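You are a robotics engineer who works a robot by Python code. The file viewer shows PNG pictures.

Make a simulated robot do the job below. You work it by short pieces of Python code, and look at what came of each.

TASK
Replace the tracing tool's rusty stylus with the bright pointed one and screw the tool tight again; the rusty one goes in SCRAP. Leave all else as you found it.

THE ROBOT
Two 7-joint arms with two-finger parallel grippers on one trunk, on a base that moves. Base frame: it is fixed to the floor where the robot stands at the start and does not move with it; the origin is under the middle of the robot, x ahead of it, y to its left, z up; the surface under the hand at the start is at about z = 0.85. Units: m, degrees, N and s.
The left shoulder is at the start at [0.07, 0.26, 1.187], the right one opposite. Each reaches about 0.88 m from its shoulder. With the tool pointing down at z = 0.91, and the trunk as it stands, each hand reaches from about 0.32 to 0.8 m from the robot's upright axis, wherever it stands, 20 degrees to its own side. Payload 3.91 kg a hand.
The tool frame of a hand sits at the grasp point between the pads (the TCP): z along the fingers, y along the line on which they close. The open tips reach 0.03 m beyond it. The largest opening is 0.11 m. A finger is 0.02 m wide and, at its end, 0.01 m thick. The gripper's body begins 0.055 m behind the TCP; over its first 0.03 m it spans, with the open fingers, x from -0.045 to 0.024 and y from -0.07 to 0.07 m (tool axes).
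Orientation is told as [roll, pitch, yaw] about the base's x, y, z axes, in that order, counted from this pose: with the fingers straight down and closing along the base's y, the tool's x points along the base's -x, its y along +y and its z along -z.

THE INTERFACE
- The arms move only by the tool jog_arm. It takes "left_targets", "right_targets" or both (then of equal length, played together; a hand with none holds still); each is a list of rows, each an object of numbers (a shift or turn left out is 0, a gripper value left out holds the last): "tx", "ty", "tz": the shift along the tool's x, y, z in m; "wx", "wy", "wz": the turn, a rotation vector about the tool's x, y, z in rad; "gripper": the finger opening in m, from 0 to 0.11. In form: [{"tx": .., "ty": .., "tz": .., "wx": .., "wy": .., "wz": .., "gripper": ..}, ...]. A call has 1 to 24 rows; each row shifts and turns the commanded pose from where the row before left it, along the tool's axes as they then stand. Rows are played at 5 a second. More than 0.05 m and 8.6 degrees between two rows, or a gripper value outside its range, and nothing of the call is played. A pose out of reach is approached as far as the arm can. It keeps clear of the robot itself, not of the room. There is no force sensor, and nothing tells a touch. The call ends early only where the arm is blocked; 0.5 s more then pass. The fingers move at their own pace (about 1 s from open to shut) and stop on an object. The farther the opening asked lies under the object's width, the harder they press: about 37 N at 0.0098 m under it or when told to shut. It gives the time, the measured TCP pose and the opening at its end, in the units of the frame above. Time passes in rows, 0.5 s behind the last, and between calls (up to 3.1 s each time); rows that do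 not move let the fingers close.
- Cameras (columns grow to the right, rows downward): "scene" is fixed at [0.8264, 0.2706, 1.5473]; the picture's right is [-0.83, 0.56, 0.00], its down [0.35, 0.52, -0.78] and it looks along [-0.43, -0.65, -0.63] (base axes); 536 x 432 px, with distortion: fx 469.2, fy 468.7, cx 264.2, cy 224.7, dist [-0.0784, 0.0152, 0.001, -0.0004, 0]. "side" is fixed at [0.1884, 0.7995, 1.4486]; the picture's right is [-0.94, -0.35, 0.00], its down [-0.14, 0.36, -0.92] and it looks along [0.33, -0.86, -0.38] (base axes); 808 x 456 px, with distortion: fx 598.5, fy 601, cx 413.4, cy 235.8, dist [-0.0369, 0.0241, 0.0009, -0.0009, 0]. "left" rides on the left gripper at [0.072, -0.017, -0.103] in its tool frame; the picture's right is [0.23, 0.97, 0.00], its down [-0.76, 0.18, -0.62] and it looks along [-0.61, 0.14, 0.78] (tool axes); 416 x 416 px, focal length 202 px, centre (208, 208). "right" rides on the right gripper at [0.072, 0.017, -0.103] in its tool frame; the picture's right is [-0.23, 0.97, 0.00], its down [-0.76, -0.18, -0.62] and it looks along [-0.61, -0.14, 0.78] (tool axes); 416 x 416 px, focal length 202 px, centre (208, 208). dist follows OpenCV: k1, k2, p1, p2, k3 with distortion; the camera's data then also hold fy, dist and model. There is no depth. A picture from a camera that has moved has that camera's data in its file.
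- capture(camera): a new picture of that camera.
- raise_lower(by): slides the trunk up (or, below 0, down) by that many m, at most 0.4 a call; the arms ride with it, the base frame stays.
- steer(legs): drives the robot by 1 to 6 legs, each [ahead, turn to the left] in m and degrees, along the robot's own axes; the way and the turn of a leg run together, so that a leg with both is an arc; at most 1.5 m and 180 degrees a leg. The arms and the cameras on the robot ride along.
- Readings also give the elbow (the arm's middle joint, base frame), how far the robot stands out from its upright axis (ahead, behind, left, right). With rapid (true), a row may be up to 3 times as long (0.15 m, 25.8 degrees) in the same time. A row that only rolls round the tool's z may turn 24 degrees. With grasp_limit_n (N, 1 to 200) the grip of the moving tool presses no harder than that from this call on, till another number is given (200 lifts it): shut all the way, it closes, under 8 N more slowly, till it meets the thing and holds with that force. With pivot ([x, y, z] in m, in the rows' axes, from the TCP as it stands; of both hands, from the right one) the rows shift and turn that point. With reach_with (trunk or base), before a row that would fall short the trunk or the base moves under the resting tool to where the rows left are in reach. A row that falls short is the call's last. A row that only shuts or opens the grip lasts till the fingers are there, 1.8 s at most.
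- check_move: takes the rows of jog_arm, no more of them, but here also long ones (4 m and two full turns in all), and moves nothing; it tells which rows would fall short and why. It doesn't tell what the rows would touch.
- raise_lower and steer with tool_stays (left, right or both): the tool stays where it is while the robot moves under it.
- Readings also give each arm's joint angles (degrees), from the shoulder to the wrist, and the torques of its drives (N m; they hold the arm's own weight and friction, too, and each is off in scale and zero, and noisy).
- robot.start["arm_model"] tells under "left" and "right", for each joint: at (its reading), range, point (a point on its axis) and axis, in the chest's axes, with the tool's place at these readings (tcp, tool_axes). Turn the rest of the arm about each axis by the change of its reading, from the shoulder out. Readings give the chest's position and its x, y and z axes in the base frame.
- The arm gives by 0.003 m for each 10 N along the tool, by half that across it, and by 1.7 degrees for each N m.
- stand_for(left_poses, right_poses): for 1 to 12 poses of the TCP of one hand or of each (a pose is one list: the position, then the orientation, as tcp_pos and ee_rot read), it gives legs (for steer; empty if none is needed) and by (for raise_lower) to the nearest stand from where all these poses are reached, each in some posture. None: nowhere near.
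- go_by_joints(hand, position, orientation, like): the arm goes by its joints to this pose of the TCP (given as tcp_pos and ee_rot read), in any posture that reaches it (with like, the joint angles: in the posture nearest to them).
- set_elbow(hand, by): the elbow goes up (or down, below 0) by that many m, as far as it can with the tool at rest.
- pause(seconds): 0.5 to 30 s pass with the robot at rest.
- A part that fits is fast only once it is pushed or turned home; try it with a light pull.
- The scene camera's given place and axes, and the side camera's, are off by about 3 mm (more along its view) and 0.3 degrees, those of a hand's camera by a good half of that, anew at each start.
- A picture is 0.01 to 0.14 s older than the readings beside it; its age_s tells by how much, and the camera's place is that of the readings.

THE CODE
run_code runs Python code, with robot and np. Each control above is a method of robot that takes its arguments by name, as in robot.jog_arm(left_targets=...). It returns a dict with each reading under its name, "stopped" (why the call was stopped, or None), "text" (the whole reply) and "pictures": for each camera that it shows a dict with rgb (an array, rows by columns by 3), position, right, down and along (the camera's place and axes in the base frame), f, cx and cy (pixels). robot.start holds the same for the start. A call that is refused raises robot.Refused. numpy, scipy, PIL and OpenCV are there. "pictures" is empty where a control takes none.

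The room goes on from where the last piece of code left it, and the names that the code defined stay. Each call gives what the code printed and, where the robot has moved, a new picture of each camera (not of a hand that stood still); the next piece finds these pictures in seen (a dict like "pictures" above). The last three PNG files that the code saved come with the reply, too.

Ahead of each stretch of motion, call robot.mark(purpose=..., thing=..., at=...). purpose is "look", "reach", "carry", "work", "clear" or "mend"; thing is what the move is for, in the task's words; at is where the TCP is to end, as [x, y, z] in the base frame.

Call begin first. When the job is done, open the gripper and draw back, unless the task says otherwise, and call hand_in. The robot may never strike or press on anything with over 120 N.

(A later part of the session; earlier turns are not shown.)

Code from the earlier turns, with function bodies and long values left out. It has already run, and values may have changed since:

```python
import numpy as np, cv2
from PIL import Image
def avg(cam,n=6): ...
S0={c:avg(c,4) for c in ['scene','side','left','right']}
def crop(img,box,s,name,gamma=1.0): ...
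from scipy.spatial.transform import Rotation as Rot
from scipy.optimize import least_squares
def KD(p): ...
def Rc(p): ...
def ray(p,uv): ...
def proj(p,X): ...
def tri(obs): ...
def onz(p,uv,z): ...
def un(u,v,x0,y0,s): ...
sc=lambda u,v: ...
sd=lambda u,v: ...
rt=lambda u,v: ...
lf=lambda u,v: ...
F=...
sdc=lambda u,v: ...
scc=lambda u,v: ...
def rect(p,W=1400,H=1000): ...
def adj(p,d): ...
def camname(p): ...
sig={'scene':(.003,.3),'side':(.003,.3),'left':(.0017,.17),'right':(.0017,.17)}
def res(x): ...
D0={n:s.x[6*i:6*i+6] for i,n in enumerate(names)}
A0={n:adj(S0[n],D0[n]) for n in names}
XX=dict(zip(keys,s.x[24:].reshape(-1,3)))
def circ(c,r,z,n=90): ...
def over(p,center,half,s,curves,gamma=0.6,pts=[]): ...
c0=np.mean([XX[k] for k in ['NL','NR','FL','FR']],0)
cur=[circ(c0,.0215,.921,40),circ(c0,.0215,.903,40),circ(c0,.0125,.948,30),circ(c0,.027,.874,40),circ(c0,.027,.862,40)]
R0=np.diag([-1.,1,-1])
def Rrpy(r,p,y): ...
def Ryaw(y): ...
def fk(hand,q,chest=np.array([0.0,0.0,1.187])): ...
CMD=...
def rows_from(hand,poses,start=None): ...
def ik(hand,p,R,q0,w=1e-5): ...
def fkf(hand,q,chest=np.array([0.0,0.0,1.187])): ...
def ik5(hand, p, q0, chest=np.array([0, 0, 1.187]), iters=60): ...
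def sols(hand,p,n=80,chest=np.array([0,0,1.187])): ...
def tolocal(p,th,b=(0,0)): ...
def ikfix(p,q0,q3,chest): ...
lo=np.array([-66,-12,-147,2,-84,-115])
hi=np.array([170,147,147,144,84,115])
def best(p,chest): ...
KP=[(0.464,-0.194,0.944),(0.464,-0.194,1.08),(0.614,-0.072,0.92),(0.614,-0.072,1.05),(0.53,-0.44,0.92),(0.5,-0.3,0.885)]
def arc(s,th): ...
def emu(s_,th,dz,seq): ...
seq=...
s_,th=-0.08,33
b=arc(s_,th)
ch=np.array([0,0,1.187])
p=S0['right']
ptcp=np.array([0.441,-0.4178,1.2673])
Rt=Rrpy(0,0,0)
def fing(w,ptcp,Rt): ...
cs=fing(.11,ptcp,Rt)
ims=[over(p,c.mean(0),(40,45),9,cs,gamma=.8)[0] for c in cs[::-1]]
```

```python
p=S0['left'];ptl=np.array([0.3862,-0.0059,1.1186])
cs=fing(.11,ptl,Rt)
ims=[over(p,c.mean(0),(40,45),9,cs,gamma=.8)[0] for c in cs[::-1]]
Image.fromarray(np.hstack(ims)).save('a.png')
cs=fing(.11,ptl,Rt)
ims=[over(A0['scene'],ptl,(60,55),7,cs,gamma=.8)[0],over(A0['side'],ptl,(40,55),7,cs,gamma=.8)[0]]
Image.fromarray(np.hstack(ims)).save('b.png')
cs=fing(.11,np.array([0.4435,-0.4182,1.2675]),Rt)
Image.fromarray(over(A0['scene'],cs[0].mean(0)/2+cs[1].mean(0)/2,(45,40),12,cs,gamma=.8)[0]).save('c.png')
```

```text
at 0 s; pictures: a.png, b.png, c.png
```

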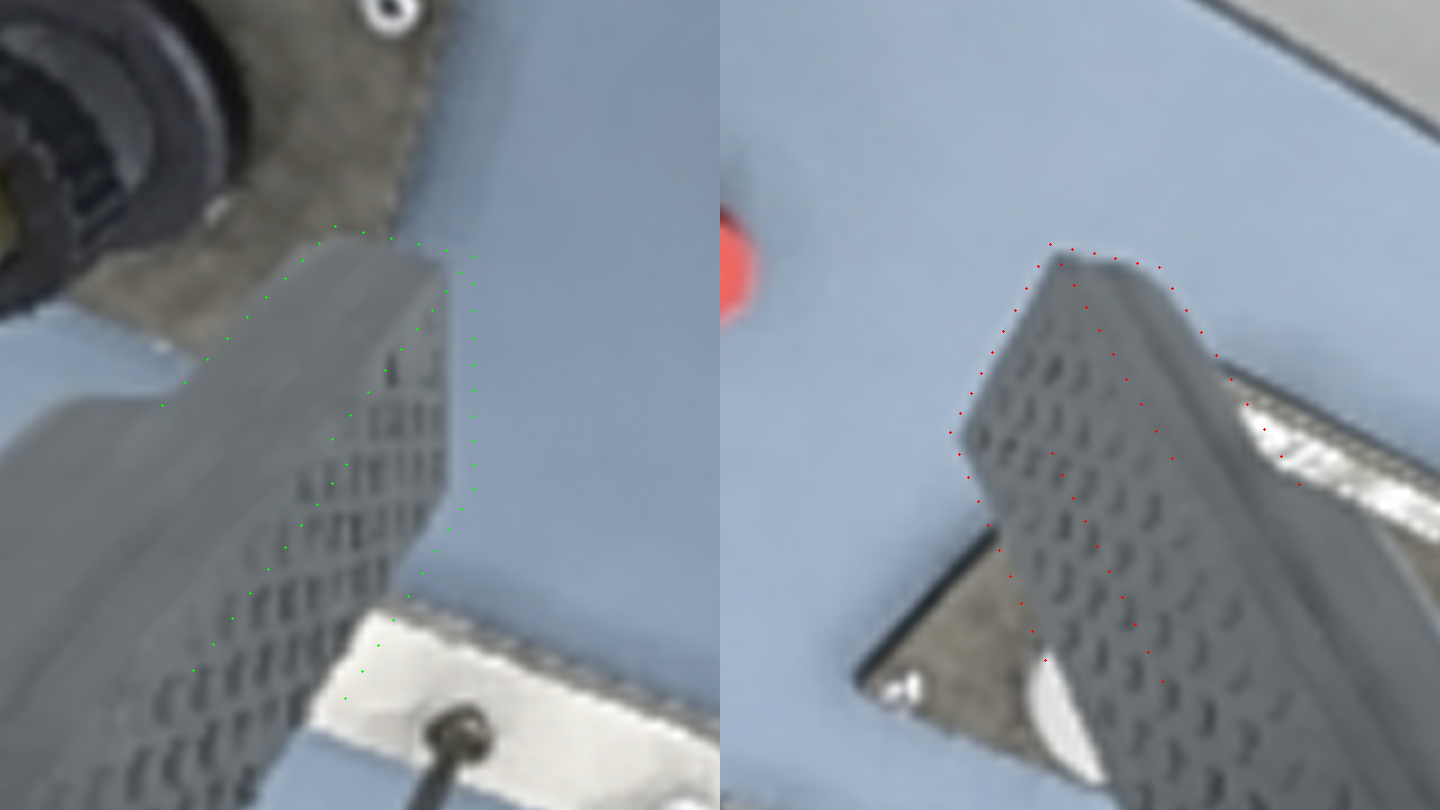

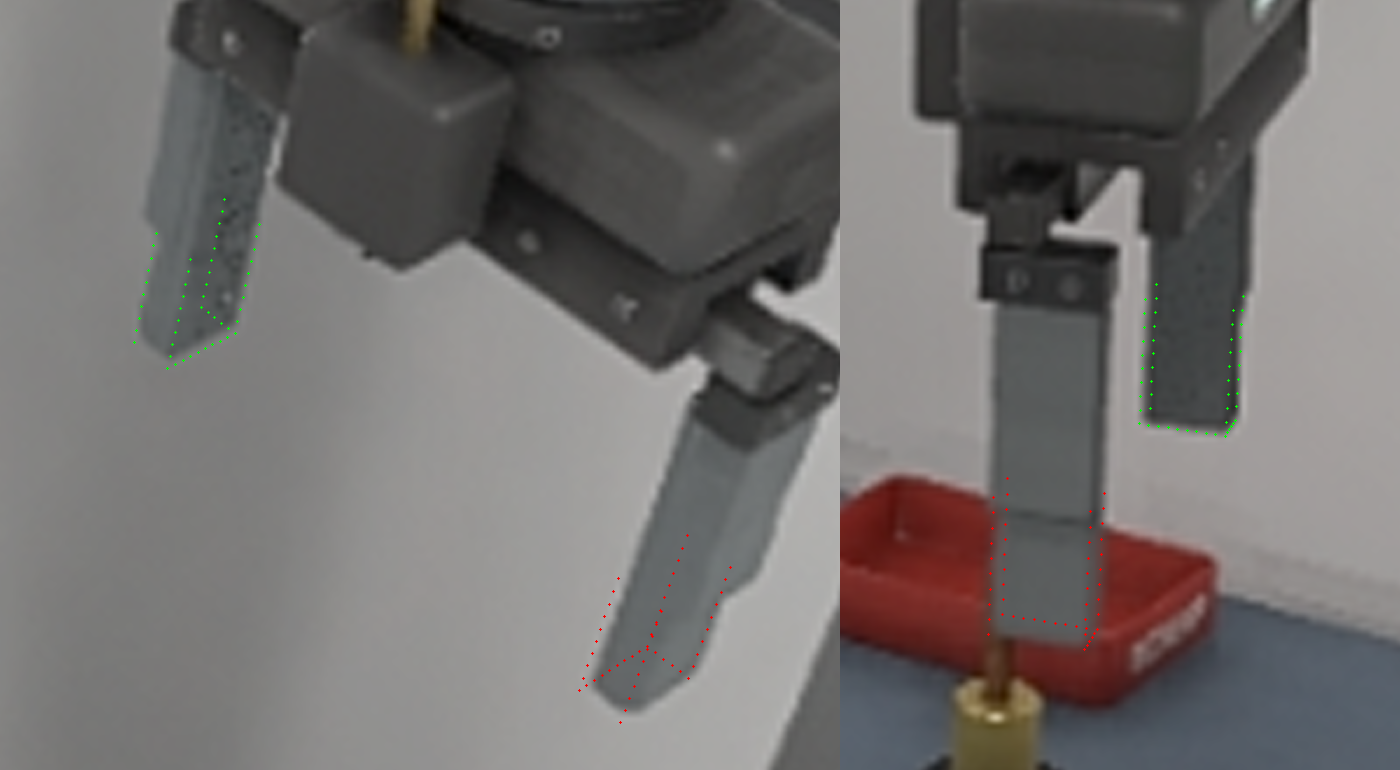

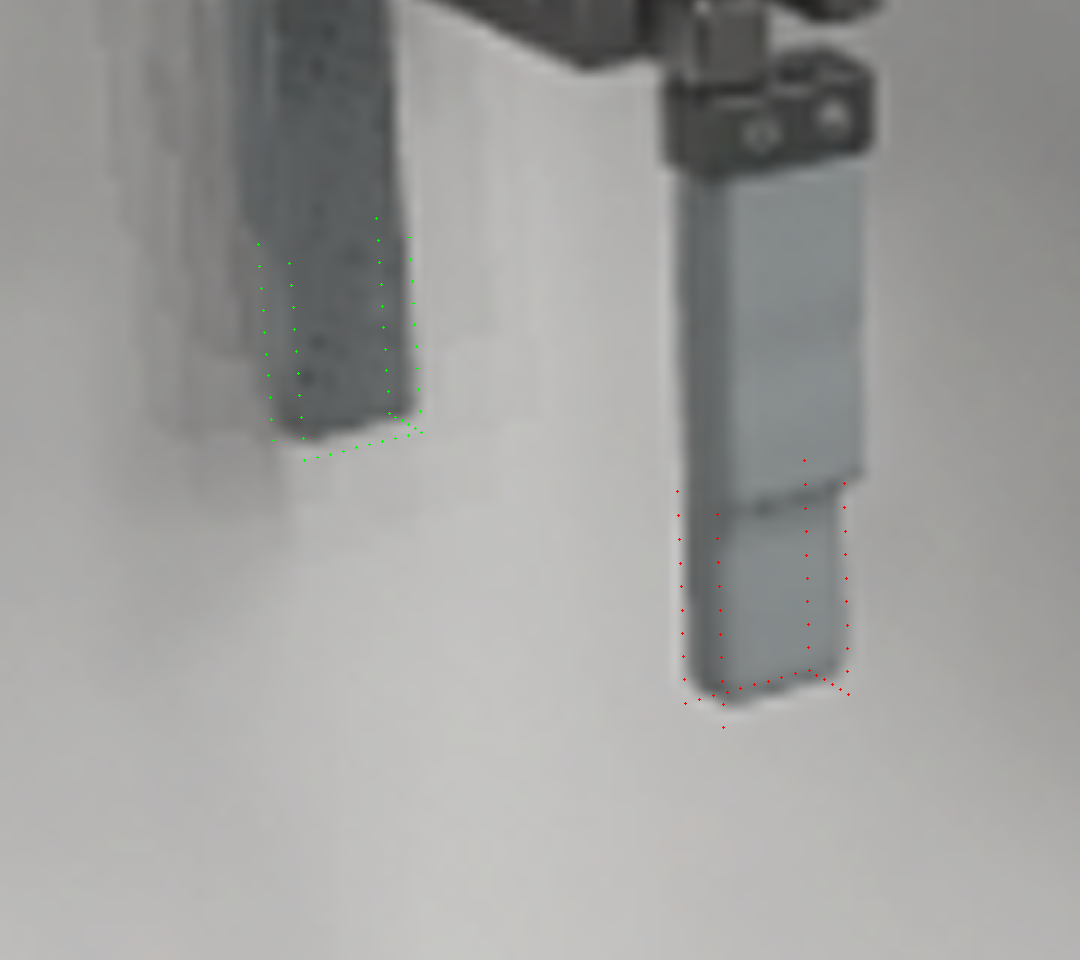

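```python
LOG=[]
def show(r,hand='right'):
    print('stopped',r['stopped'],'t',r.get('time'))
    for k in ['_tcp_pos','_ee_rot','_width','_joint angles','_joint torques','_elbow']: print(' ',hand+k,r.get(hand+k))
    print('  base',r.get('robot x, y, heading'),'chest',r.get('chest position'))
    LOG.append(r)
robot.mark(purpose='reach',thing="the tracing tool's ring nut",at=[0.464,-0.194,0.944])
r=robot.steer(legs=[[-0.08,33]])
print(r['text']);LOG.append(r)
print(r['pictures'].keys())
```

```text
time: 2.4
left_tcp_pos: [0.2492, 0.1829, 1.1179]
left_ee_rot: [0.0, 0.0, 32.9]
left_width: 0.1098
left_joint angles: [123.6, 1.5, -89.7, 109.8, -78.6, 31.8, -158.4]
left_joint torques: [17.08, 6.54, 7.33, -3.46, -0.06, 0.06, -0.03]
left_elbow: [0.1162, 0.3871, 1.3973]
right_tcp_pos: [0.5202, -0.134, 1.2674]
right_ee_rot: [-0.1, -0.1, 32.9]
right_width: 0.1097
right_joint angles: [145.6, -11.0, 107.2, 93.3, 83.8, 53.8, -166.7]
right_joint torques: [15.3, -1.05, -3.3, -4.32, 0.2, -0.2, -0.1]
right_elbow: [0.2848, -0.0459, 1.4924]
trunk travel left (down, up): [-0.697, 0.243]
robot x, y, heading: [-0.08, -0.0233, 32.9]
stands out: [0.491, 0.284, 0.323, 0.488]
chest position: [-0.079, -0.0213, 1.1874]
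chest axes: [[0.8395, 0.5433, 0.0003], [-0.5433, 0.8395, -0.0003], [-0.0004, 0.0001, 1.0]]
dict_keys([])
at 2 s; pictures: scene, right, left, side
```

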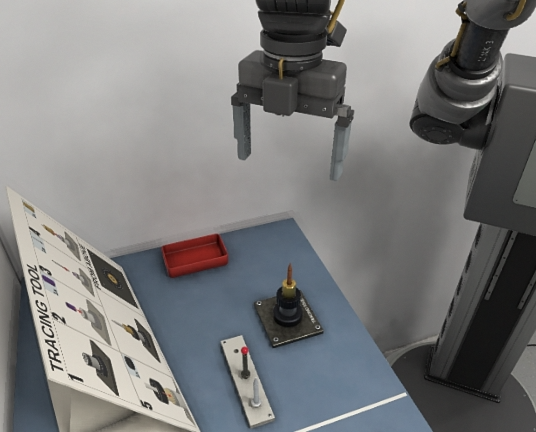

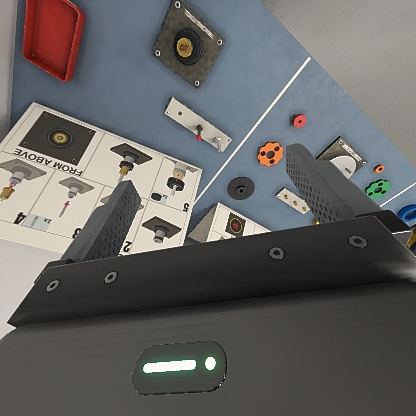

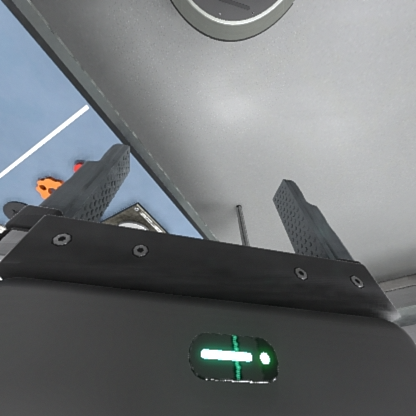

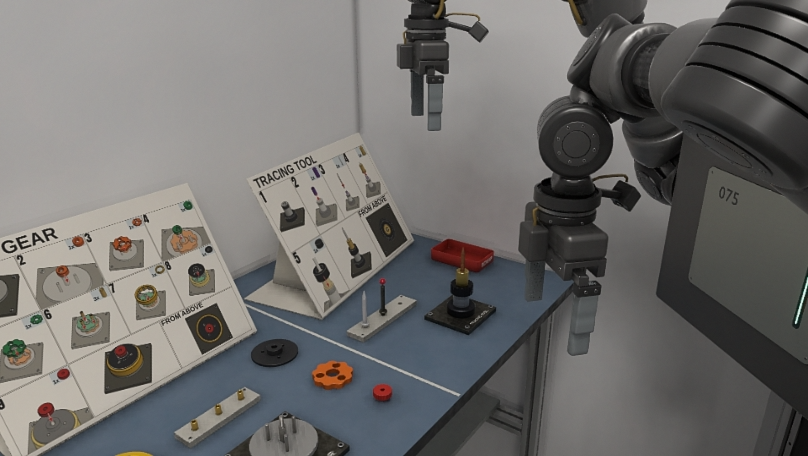

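```python
S1={c:avg(c,4) for c in ['scene','side','right']}
Image.fromarray(rect(S1['right'])).save('a.png')
p=S1['right']
print(p['position'],Rc(p))
# nominal mount rotation (tool->cam rows)
Ml=Rc(S0['left'])@R0
Mr=Ml*np.array([[-1,1,-1],[1,-1,1],[1,-1,1]])
print(Mr,np.linalg.det(Mr))
OFF=np.array([0.0724,0.0167,-0.1035])
def tcp_of(p):
    R=Rc(p).T@Mr; return np.array(p['position'])-R@OFF,R
def rpy(R): return Rot.from_matrix(R@R0).as_euler('xyz',degrees=True)
for q in [S0['right'],S1['right']]:
    a,R=tcp_of(q);print(a.round(4),rpy(R).round(2))
CMD['right']=[np.array([0.5202,-0.134,1.2674]),Rrpy(0,0,32.9)]
YAW=32.9
def path(p0,y0,p1,y1,n,g0=None,g1=None,ease=False):
    out=[]
    for i in range(1,n+1):
        f=i/n
        fp=0.5-0.5*np.cos(np.pi*f) if ease else f
        out.append((np.array(p0)+(np.array(p1)-np.array(p0))*fp,Ryaw(y0+(y1-y0)*f),None if g1 is None else (g1 if g0 is None else g0+(g1-g0)*f)))
    return out
ps=path(CMD['right'][0],32.9,(0.47,-0.19,1.11),-170,24)
print(robot.check_move(right_targets=rows_from('right',ps))['text'])
ps2=ps[3::4]+path((0.47,-0.19,1.11),-170,(.464,-.194,1.04),-342,4)+path((.464,-.194,1.04),-342,(.464,-.194,.944),-342,1)+path((.464,-.194,.944),-342,(.464,-.194,.944),-12,3)
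print(robot.check_move(right_targets=rows_from('right',ps2))['text'])
ims=[over(S1['side'],[c0[0],c0[1],.93],(25,45),12,[],pts=[])[0],over(A0['side']|{'rgb':S1['side']['rgb']},[c0[0],c0[1],.93],(25,45),12,cur,pts=[XX['tip']])[0]]
Image.fromarray(np.hstack(ims)).save('b.png')
```

```text
[ 0.4491 -0.1576  1.3693] [[-3.37829791e-01  9.41207137e-01  3.95973893e-04]
 [ 7.35866944e-01  2.63864177e-01  6.23598859e-01]
 [ 5.86831213e-01  2.10961656e-01 -7.81744400e-01]]
[[-2.28766365e-01  9.73481330e-01  2.23159879e-04]
 [-7.61137583e-01 -1.78723040e-01 -6.23480276e-01]
 [-6.06906524e-01 -1.42801172e-01  7.81839047e-01]] 0.9999999999999999
[ 0.4416 -0.4174  1.2669] [-0.05 -0.06  0.17]
[ 0.5189 -0.1321  1.2658] [ 3.000e-02 -2.000e-02  3.297e+01]
every row is in reach
every row is in reach
at 2 s; pictures: scene, side, a.png, b.png
```

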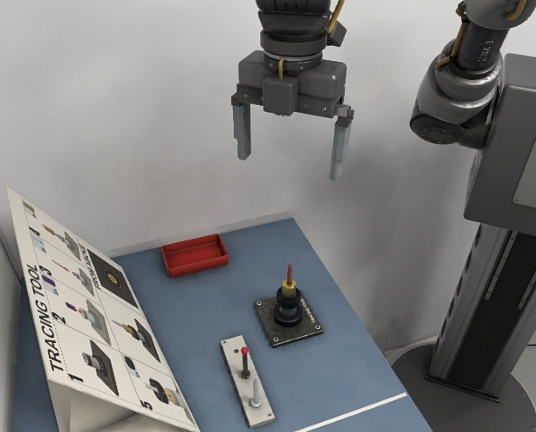

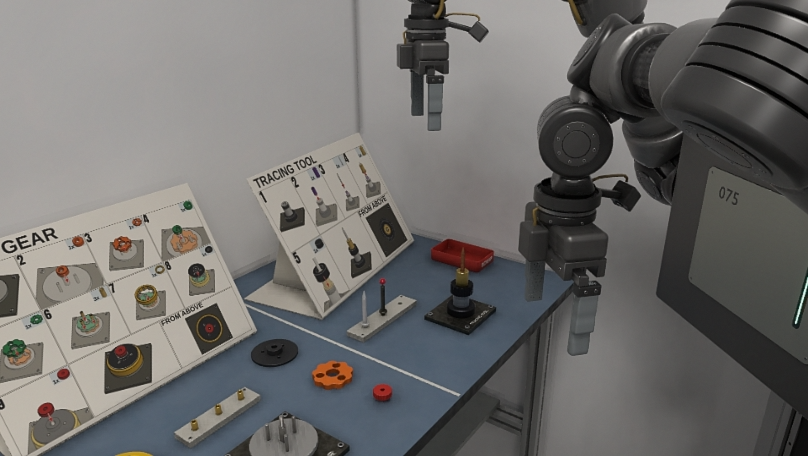

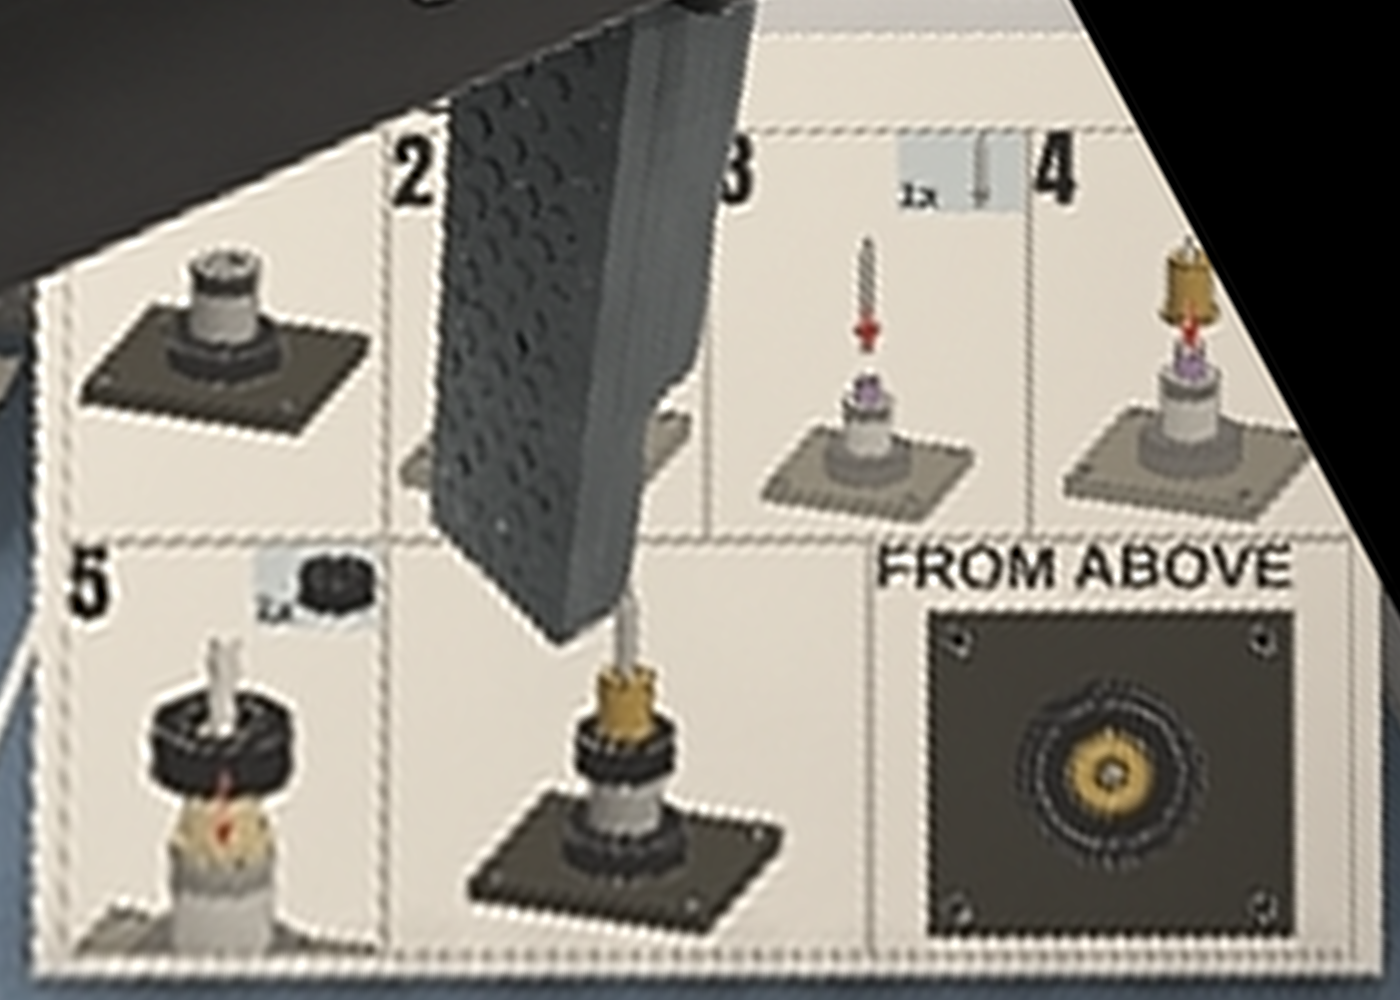

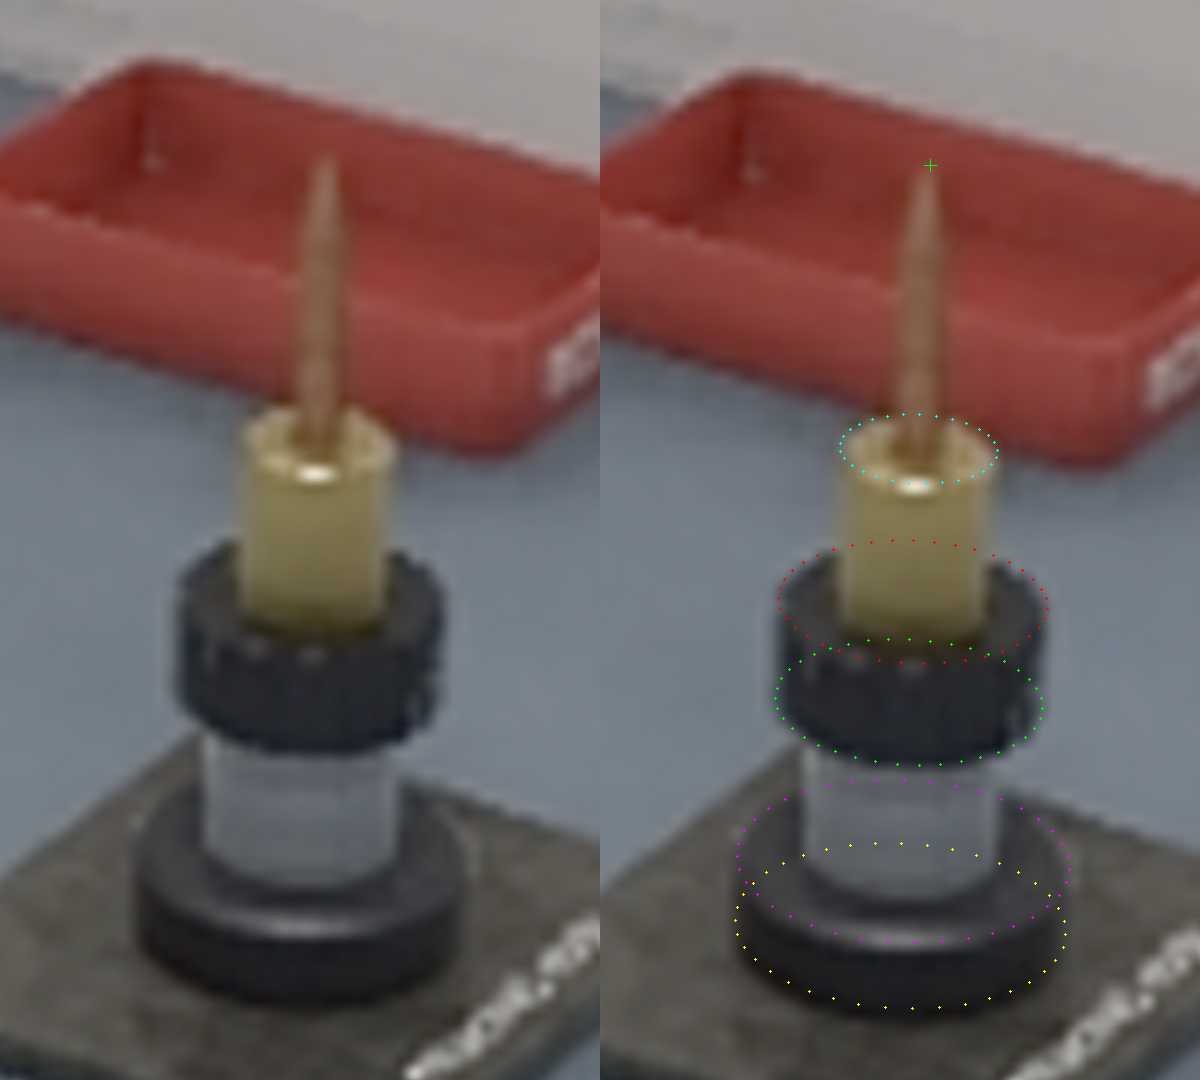

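```python
HIST=[]
def go(poses,yaw=None,**kw):
    global YAW
    rows=rows_from('right',poses)
    r=robot.jog_arm(right_targets=rows,**kw)
    CMD['right']=[np.array(poses[-1][0],float),poses[-1][1]]
    if yaw is not None: YAW=yaw
    show(r)
    print('  cmd',CMD['right'][0].round(4),rpy(CMD['right'][1]).round(2),'meas-cmd mm',((np.array(r['right_tcp_pos'])-CMD['right'][0])*1e3).round(1))
    if 'right' in r['pictures']:
        a,R=tcp_of(r['pictures']['right']);print('  cam-cmd mm',((a-CMD['right'][0])*1e3).round(1),rpy(R).round(2))
    extra=[l for l in r['text'].split('\n') if not any(l.startswith(k) for k in ['time','left_','right_','trunk','robot x','stands','chest'])]
    if extra: print('  ',extra)
    HIST.append((CMD['right'][0].copy(),CMD['right'][1].copy(),r))
    return r
r=go(path(CMD['right'][0],32.9,(0.47,-0.19,1.11),-170,24),-170)
```

```text
stopped None t 7.7
  right_tcp_pos [0.4713, -0.1892, 1.109]
  right_ee_rot [0.1, 0.1, -170.0]
  right_width 0.1097
  right_joint angles [143.6, -10.8, 116.5, 126.9, 45.8, 33.5, -4.2]
  right_joint torques [14.22, -2.1, -3.47, -4.24, 0.18, -0.12, -0.09]
  right_elbow [0.2954, -0.0435, 1.4816]
  base [-0.0799, -0.0232, 32.9] chest [-0.0771, -0.0238, 1.1864]
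  cmd [ 0.47 -0.19  1.11] [   0.    0. -170.] meas-cmd mm [ 1.3  0.8 -1. ]
   ["right joints allow a turn about the tool's z of: [170.0, -160.0]"]
at 8 s; pictures: scene, right, side
```

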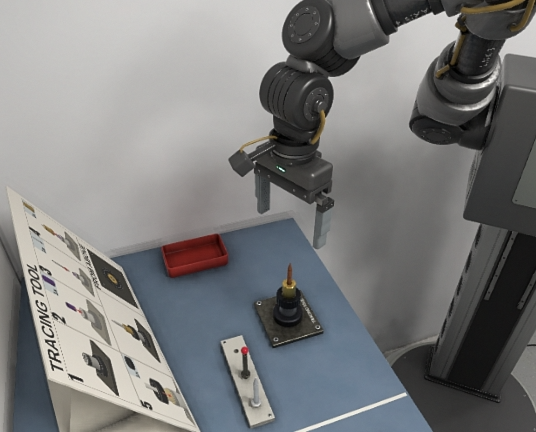

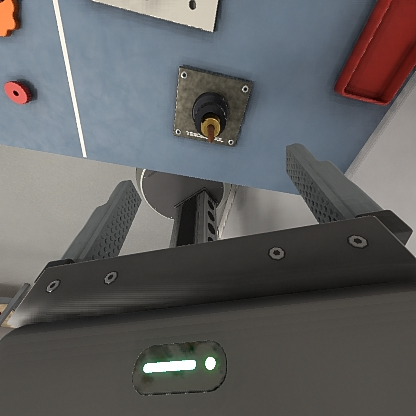

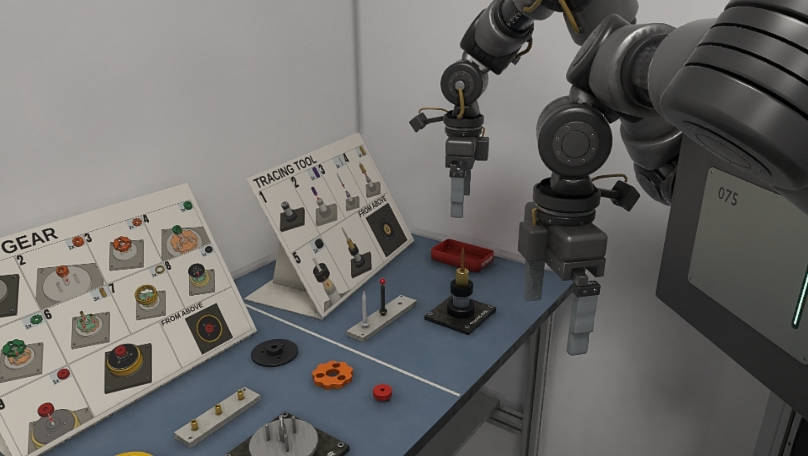

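```python
V=[]  # hand views with commanded poses
def keep(n=6):
    p=avg('right',n); p['cmd']=(CMD['right'][0].copy(),CMD['right'][1].copy()); V.append(p); return p
p1=dict(S1['right']);p1['cmd']=(np.array([0.5202,-0.134,1.2674]),Rrpy(0,0,32.9));V.append(p1)
p=keep(); print(tcp_of(p)[0].round(4),rpy(tcp_of(p)[1]).round(2))
ps=path(CMD['right'][0],-170,(.464,-.194,1.04),-340,20,0.11,0.07)
r=go(ps,-340)
p=keep(); print(tcp_of(p)[0].round(4),rpy(tcp_of(p)[1]).round(2))
pts=[XX[k] for k in ['NL','NR','FL','FR','tip']]
ims=[over(V[1],[c0[0],c0[1],.88],(50,50),7,cur,pts=pts)[0],over(V[2],[c0[0],c0[1],.90],(70,70),5,cur,pts=pts)[0]]
Image.fromarray(np.hstack(ims)).save('a.png')
```

```text
[ 0.4702 -0.189   1.1085] [ 1.1000e-01  1.7000e-01 -1.6985e+02]
stopped None t 12.4
  right_tcp_pos [0.466, -0.1936, 1.0394]
  right_ee_rot [-0.3, 0.1, 20.2]
  right_width 0.0701
  right_joint angles [137.1, -6.2, 121.9, 131.2, 41.2, 20.7, 162.0]
  right_joint torques [14.54, -2.05, -3.32, -2.65, 0.22, -0.09, -0.11]
  right_elbow [0.343, -0.0426, 1.4536]
  base [-0.0799, -0.0232, 32.9] chest [-0.0771, -0.0236, 1.1864]
  cmd [ 0.464 -0.194  1.04 ] [ 0.  0. 20.] meas-cmd mm [ 2.   0.4 -0.6]
   ["right joints allow a turn about the tool's z of: [10.0, -330.0]"]
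[ 0.4642 -0.1928  1.0373] [-0.24  0.04 20.37]
at 12 s; pictures: scene, right, side, a.png
```

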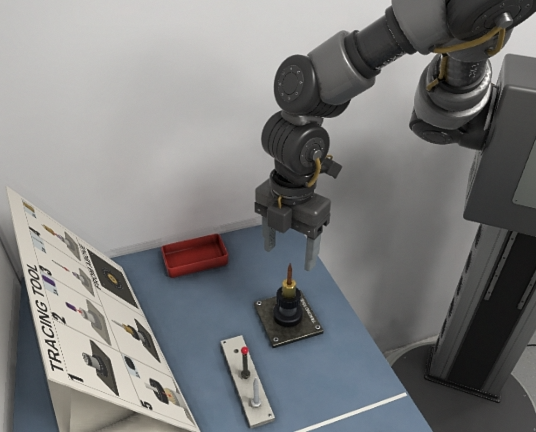

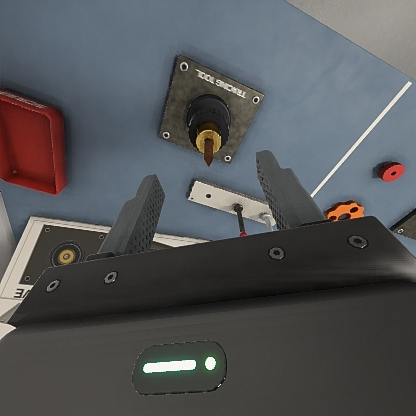

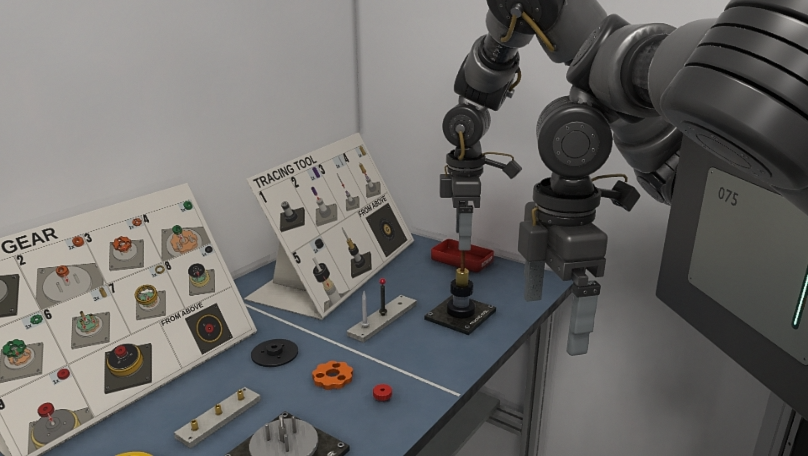

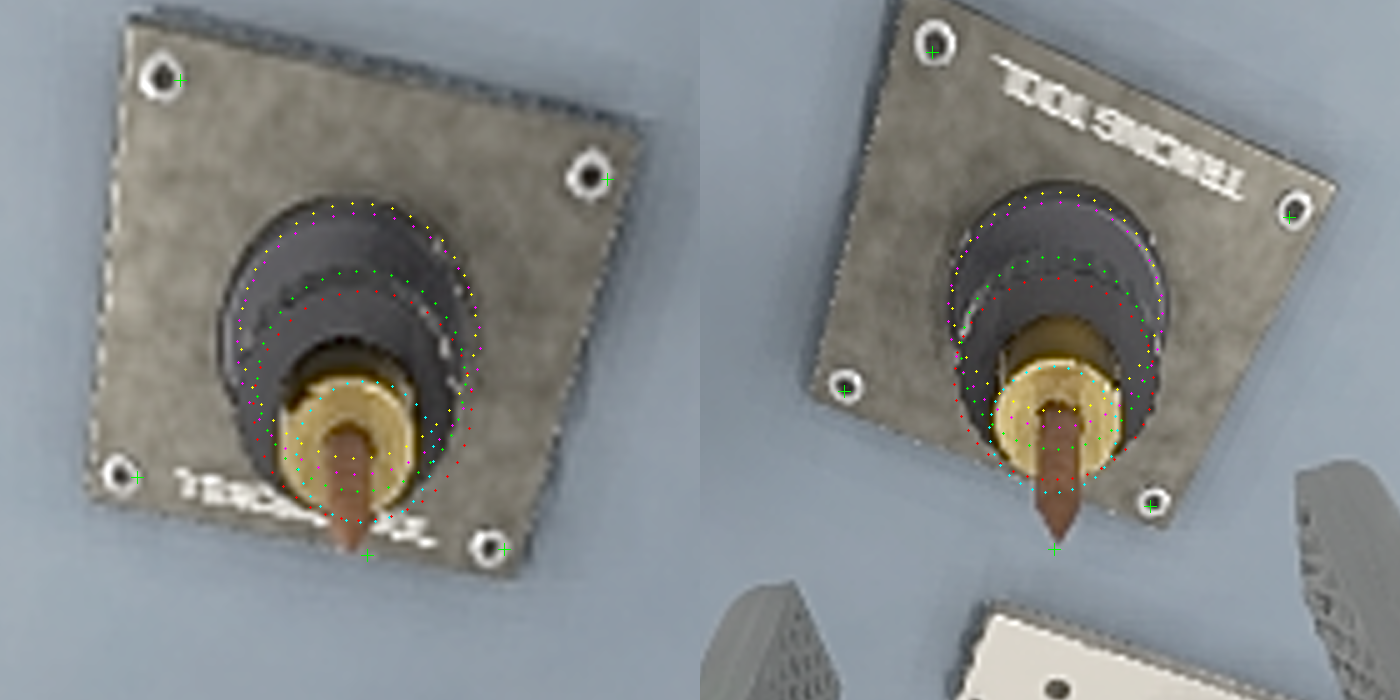

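```python
from scipy import ndimage as ndi
def plane_patch(p,X,half=0.009,res=0.0002,gray=True):
    n=int(round(half/res)); g=np.arange(-n,n+1)*res
    gx,gy=np.meshgrid(g,g)
    W=np.c_[X[0]+gx.ravel(),X[1]+gy.ravel(),np.full(gx.size,X[2])]
    uv=proj(p,W).astype(np.float32).reshape(gx.shape+(2,))
    im=p['rgb'].astype(np.float32)
    if gray: im=im.mean(2)
    return cv2.remap(im,uv[...,0],uv[...,1],cv2.INTER_CUBIC),g
def find_round(p,X,kind='screw',search=0.005):
    res=0.0002; rt_=0.0056
    n=int(round(rt_/res)); g=np.arange(-n,n+1)*res; rr=np.hypot(*np.meshgrid(g,g))
    if kind=='screw': t=np.where(rr<0.002,-0.3,np.where(rr<0.0045,1.,0.))
    elif kind=='hole': t=np.where(rr<0.0036,-1.,0.)
    elif kind=='small': t=np.where(rr<0.002,-1.,0.); k=n-int(0.0036/res); t=t[k:-k,k:-k]; rt_=(n-k)*res
    t=ndi.gaussian_filter(t,2.5).astype(np.float32)
    pa,gg=plane_patch(p,X,rt_+search,res)
    m=cv2.matchTemplate(pa,t,cv2.TM_CCOEFF_NORMED)
    j,i=np.unravel_index(m.argmax(),m.shape)
    di=dj=0
    if 0<i<m.shape[1]-1 and 0<j<m.shape[0]-1:
        di=0.5*(m[j,i-1]-m[j,i+1])/(m[j,i-1]-2*m[j,i]+m[j,i+1]); dj=0.5*(m[j-1,i]-m[j+1,i])/(m[j-1,i]-2*m[j,i]+m[j+1,i])
    c=(m.shape[0]-1)/2
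    Y=np.array(X)+[(i+di-c)*res,(j+dj-c)*res,0]
    return proj(p,Y)[0],float(m.max()),Y
KIND={'NL':'screw','NR':'screw','FL':'screw','FR':'screw','hole':'hole','rackh1':'small','rackh2':'small'}
def detect(p,pp=None,search=0.005):
    pp=pp or p; o={}
    for k,kind in KIND.items():
        uv=proj(pp,XX[k])[0]
        if not(5<uv[0]<p['rgb'].shape[1]-5 and 5<uv[1]<p['rgb'].shape[0]-5): continue
        uv,sc_,Y=find_round(pp,XX[k],kind,search)
        if sc_>0.72: o[k]=uv
        print(k,round(sc_,2),((Y-XX[k])*1e3).round(1)[:2],end='; ')
    print(); p['obs']=o
for p in V: detect(p)
V[1]['obs']['tip']=un(351,556,*over(V[1],[c0[0],c0[1],.88],(50,50),7,[])[1])
V[2]['obs']['tip']=un(1060-700,547,*over(V[2],[c0[0],c0[1],.90],(70,70),5,[])[1])
FX={n:dict(A0[n],rgb=S1[n]['rgb']) for n in ['scene','side']}
for n in FX: detect(FX[n])
```

```text
NL 0.83 [-1.3 -0.1]; NR 0.9 [-1.2 -0.1]; FL 0.88 [-1.5 -0.6]; FR 0.89 [-1.3 -0. ]; hole 0.92 [-1.6  0. ]; rackh1 0.85 [-1.  -0.7]; rackh2 0.93 [-1.2 -1.9]; 
NL 0.83 [0.6 4. ]; NR 0.85 [0.6 3.8]; FL 0.77 [0.6 3.9]; FR 0.88 [0.8 3.8]; hole 0.69 [-0.4  4.1]; 
NL 0.8 [-1.6  1. ]; NR 0.8 [-1.8  0.7]; FL 0.89 [-1.4  0.6]; FR 0.85 [-1.4  0.4]; hole 0.91 [-1.   0.7]; rackh1 0.96 [-0.4  0.9]; rackh2 0.63 [5.  1.2]; 
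NL 0.83 [-0.3 -0.3]; NR 0.04 [ 3.1 -3.8]; FL 0.9 [-0.2 -0.2]; FR 0.67 [0.3 0.1]; hole 0.93 [0.  0.4]; rackh1 0.95 [0.1 0.2]; rackh2 0.91 [ 0.4 -0.1]; 
NL 0.65 [0.1 0.2]; NR 0.46 [-0.   0.5]; FL 0.66 [ 0.1 -0.3]; FR 0.23 [-0.2  5. ]; hole 0.92 [-0.1  0.4]; rackh1 0.87 [0.1 0.9]; rackh2 0.95 [ 0.1 -0. ];
at 12 s; pictures: none, as the robot has not moved
```

```python
def mkcam(p,pt,R,mount):
    Mt=Mr@Rot.from_rotvec(mount[3:]).as_matrix().T
    M=Mt@R.T
    q=dict(p);q['position']=pt+R@(OFF+mount[:3]);q['right'],q['down'],q['along']=M
    return q
def projf(c,X):
    M=np.array([c['right'],c['down'],c['along']]);Y=(np.atleast_2d(X)-c['position'])@M.T
    return Y[:,:2]/Y[:,2:]*c['f']+[c['cx'],c['cy']]
PIV=np.array([0.464,-0.194,0.95])
def truepose(cmd,g,e):
    Rg=Rot.from_rotvec(g[3:]).as_matrix()
    return Rg@(cmd[0]-PIV)+PIV+g[:3]+e[:3],Rot.from_rotvec(e[3:]).as_matrix()@Rg@cmd[1]
fixobs=[(camname(p),k,uv) for k in F for p,uv in F[k] if camname(p)!='right']
pk=list(XX)
def BA(V,sp=0.0005,sr=0.15):
    nv=len(V)
    x0=np.r_[np.zeros(12),D0['scene'],D0['side'],D0['left'],np.zeros(6*nv),np.array([XX[k] for k in pk]).ravel()]
    def unpack(x): return x[:6],x[6:12],{'scene':x[12:18],'side':x[18:24],'left':x[24:30]},x[30:30+6*nv].reshape(-1,6),dict(zip(pk,x[30+6*nv:].reshape(-1,3)))
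    def f(x):
        m,g,D,E,X=unpack(x);r=[]
        r+=list(m[:3]/.0017)+list(m[3:]/np.radians(.2))+list(g[:3]/.002)+list(g[3:]/np.radians(.12))
        cams={n:adj(S0[n],D[n]) for n in D}
        for n in D: r+=list(D[n][:3]/sig[n][0])+list(D[n][3:]/np.radians(sig[n][1]))
        for n in D:
            ks=[(k,uv) for nn,k,uv in fixobs if nn==n]
            r+=list(((proj(cams[n],np.array([X[k] for k,_ in ks]))-np.array([u for _,u in ks]))/0.3).ravel())
        for v,e in zip(V,E):
            w=v.get('w',1)
            r+=list(e[:3]/sp/w)+list(e[3:]/np.radians(sr)/w)
            c=mkcam(v,*truepose(v['cmd'],g,e),m)
            for k,uv in v['obs'].items(): r+=list((projf(c,X[k])[0]-uv)/(0.5 if 'tip' in k else 0.2))
        zs=np.array([X[k][2] for k in ['NL','NR','FL','FR']]); r+=list((zs-zs.mean())/0.0001)
        return np.array(r)
    s=least_squares(f,x0,loss='soft_l1',x_scale=1e-3,f_scale=2)
    m,g,D,E,X=unpack(s.x)
    cov=np.linalg.inv(s.jac.T@s.jac);sd_=np.sqrt(np.diag(cov))
    fm=lambda a:np.r_[a[:3]*1e3,np.degrees(a[3:])].round(2)
    print('cost',s.cost,'mount',fm(m),'+-',fm(sd_[:6]));print('global',fm(g),'+-',fm(sd_[6:12]))
    for v,e in zip(V,E):
        c=mkcam(v,*truepose(v['cmd'],g,e),m); v['cam']=c
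        print(' view',fm(e),{k:(projf(c,X[k])[0]-uv).round(1).tolist() for k,uv in v['obs'].items()})
    return m,g,D,E,X
MNT,G,D1,E1,X1=BA(V)
c1=np.mean([X1[k] for k in ['NL','NR','FL','FR']],0)
print('plate centre',c1.round(4),'tip',X1['tip'].round(4))
def tocmd(X,g=None):
    g=G if g is None else g
    return Rot.from_rotvec(g[3:]).as_matrix().T@(np.array(X)-PIV-g[:3])+PIV
print('in cmd frame: centre',tocmd(c1).round(4),'tip',tocmd(X1['tip']).round(4))
FX={n:adj(S1[n],D1[n]) for n in ['scene','side']}
dz=c1[2]-0.862
cur=[circ(c1,.0215,.921+dz,40),circ(c1,.0215,.903+dz,40),circ(c1,.0125,.947+dz,30),circ(c1,.027,.874+dz,40),circ(c1,.027,.862+dz,40)]
pts=[X1[k] for k in ['NL','NR','FL','FR','tip']]
ims=[over(V[1]['cam'],[c0[0],c0[1],.9],(35,45),10,cur,pts=pts)[0],over(V[2]['cam'],[c0[0],c0[1],.93],(35,45),10,cur,pts=pts)[0]]
Image.fromarray(np.hstack(ims)).save('a.png')
cs=fing(.07,*truepose(V[2]['cmd'],G,E1[2]))
ims=[over(V[2]['cam'],c.mean(0),(35,40),9,cs,gamma=.8)[0] for c in cs[::-1]]
Image.fromarray(np.hstack(ims)).save('b.png')
ims=[over(dict(FX[n],rgb=avg(n,3)['rgb']),[c0[0],c0[1],1.0],(35,45),10,cs+cur,pts=pts)[0] for n in FX]
Image.fromarray(np.hstack(ims)).save('c.png')
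```

```text
cost 17.131317024887707 mount [-0.86  0.23  0.55 -0.17 -0.1  -0.1 ] +- [0.76 0.71 1.48 0.12 0.12 0.16]
global [ 0.42  0.53 -0.74 -0.05 -0.01  0.06] +- [1.37 1.5  1.61 0.11 0.11 0.12]
 view [-0.25  0.16  0.4   0.1   0.15 -0.05] {'NL': [-0.0, -0.0], 'NR': [0.1, -0.2], 'FL': [0.1, 0.1], 'FR': [-0.1, -0.1], 'hole': [-0.2, 0.1], 'rackh1': [0.1, 0.1], 'rackh2': [0.1, 0.1]}
 view [ 0.    0.02  0.05 -0.05  0.05 -0.04] {'NL': [-0.0, 0.1], 'NR': [0.0, 0.0], 'FL': [0.0, -0.1], 'FR': [0.0, 0.1], 'tip': [-0.3, -0.2]}
 view [ 0.27 -0.15 -0.53 -0.09 -0.09  0.16] {'NL': [-0.1, -0.0], 'NR': [-0.1, 0.1], 'FL': [0.0, -0.1], 'FR': [0.1, 0.1], 'hole': [0.1, -0.0], 'rackh1': [-0.1, -0.1], 'tip': [0.1, -0.3]}
plate centre [ 0.4633 -0.1927  0.8656] tip [ 0.4634 -0.1926  1.    ]
in cmd frame: centre [ 0.4629 -0.1931  0.8664] tip [ 0.463  -0.1932  1.0008]
at 12 s; pictures: a.png, b.png, c.png
```

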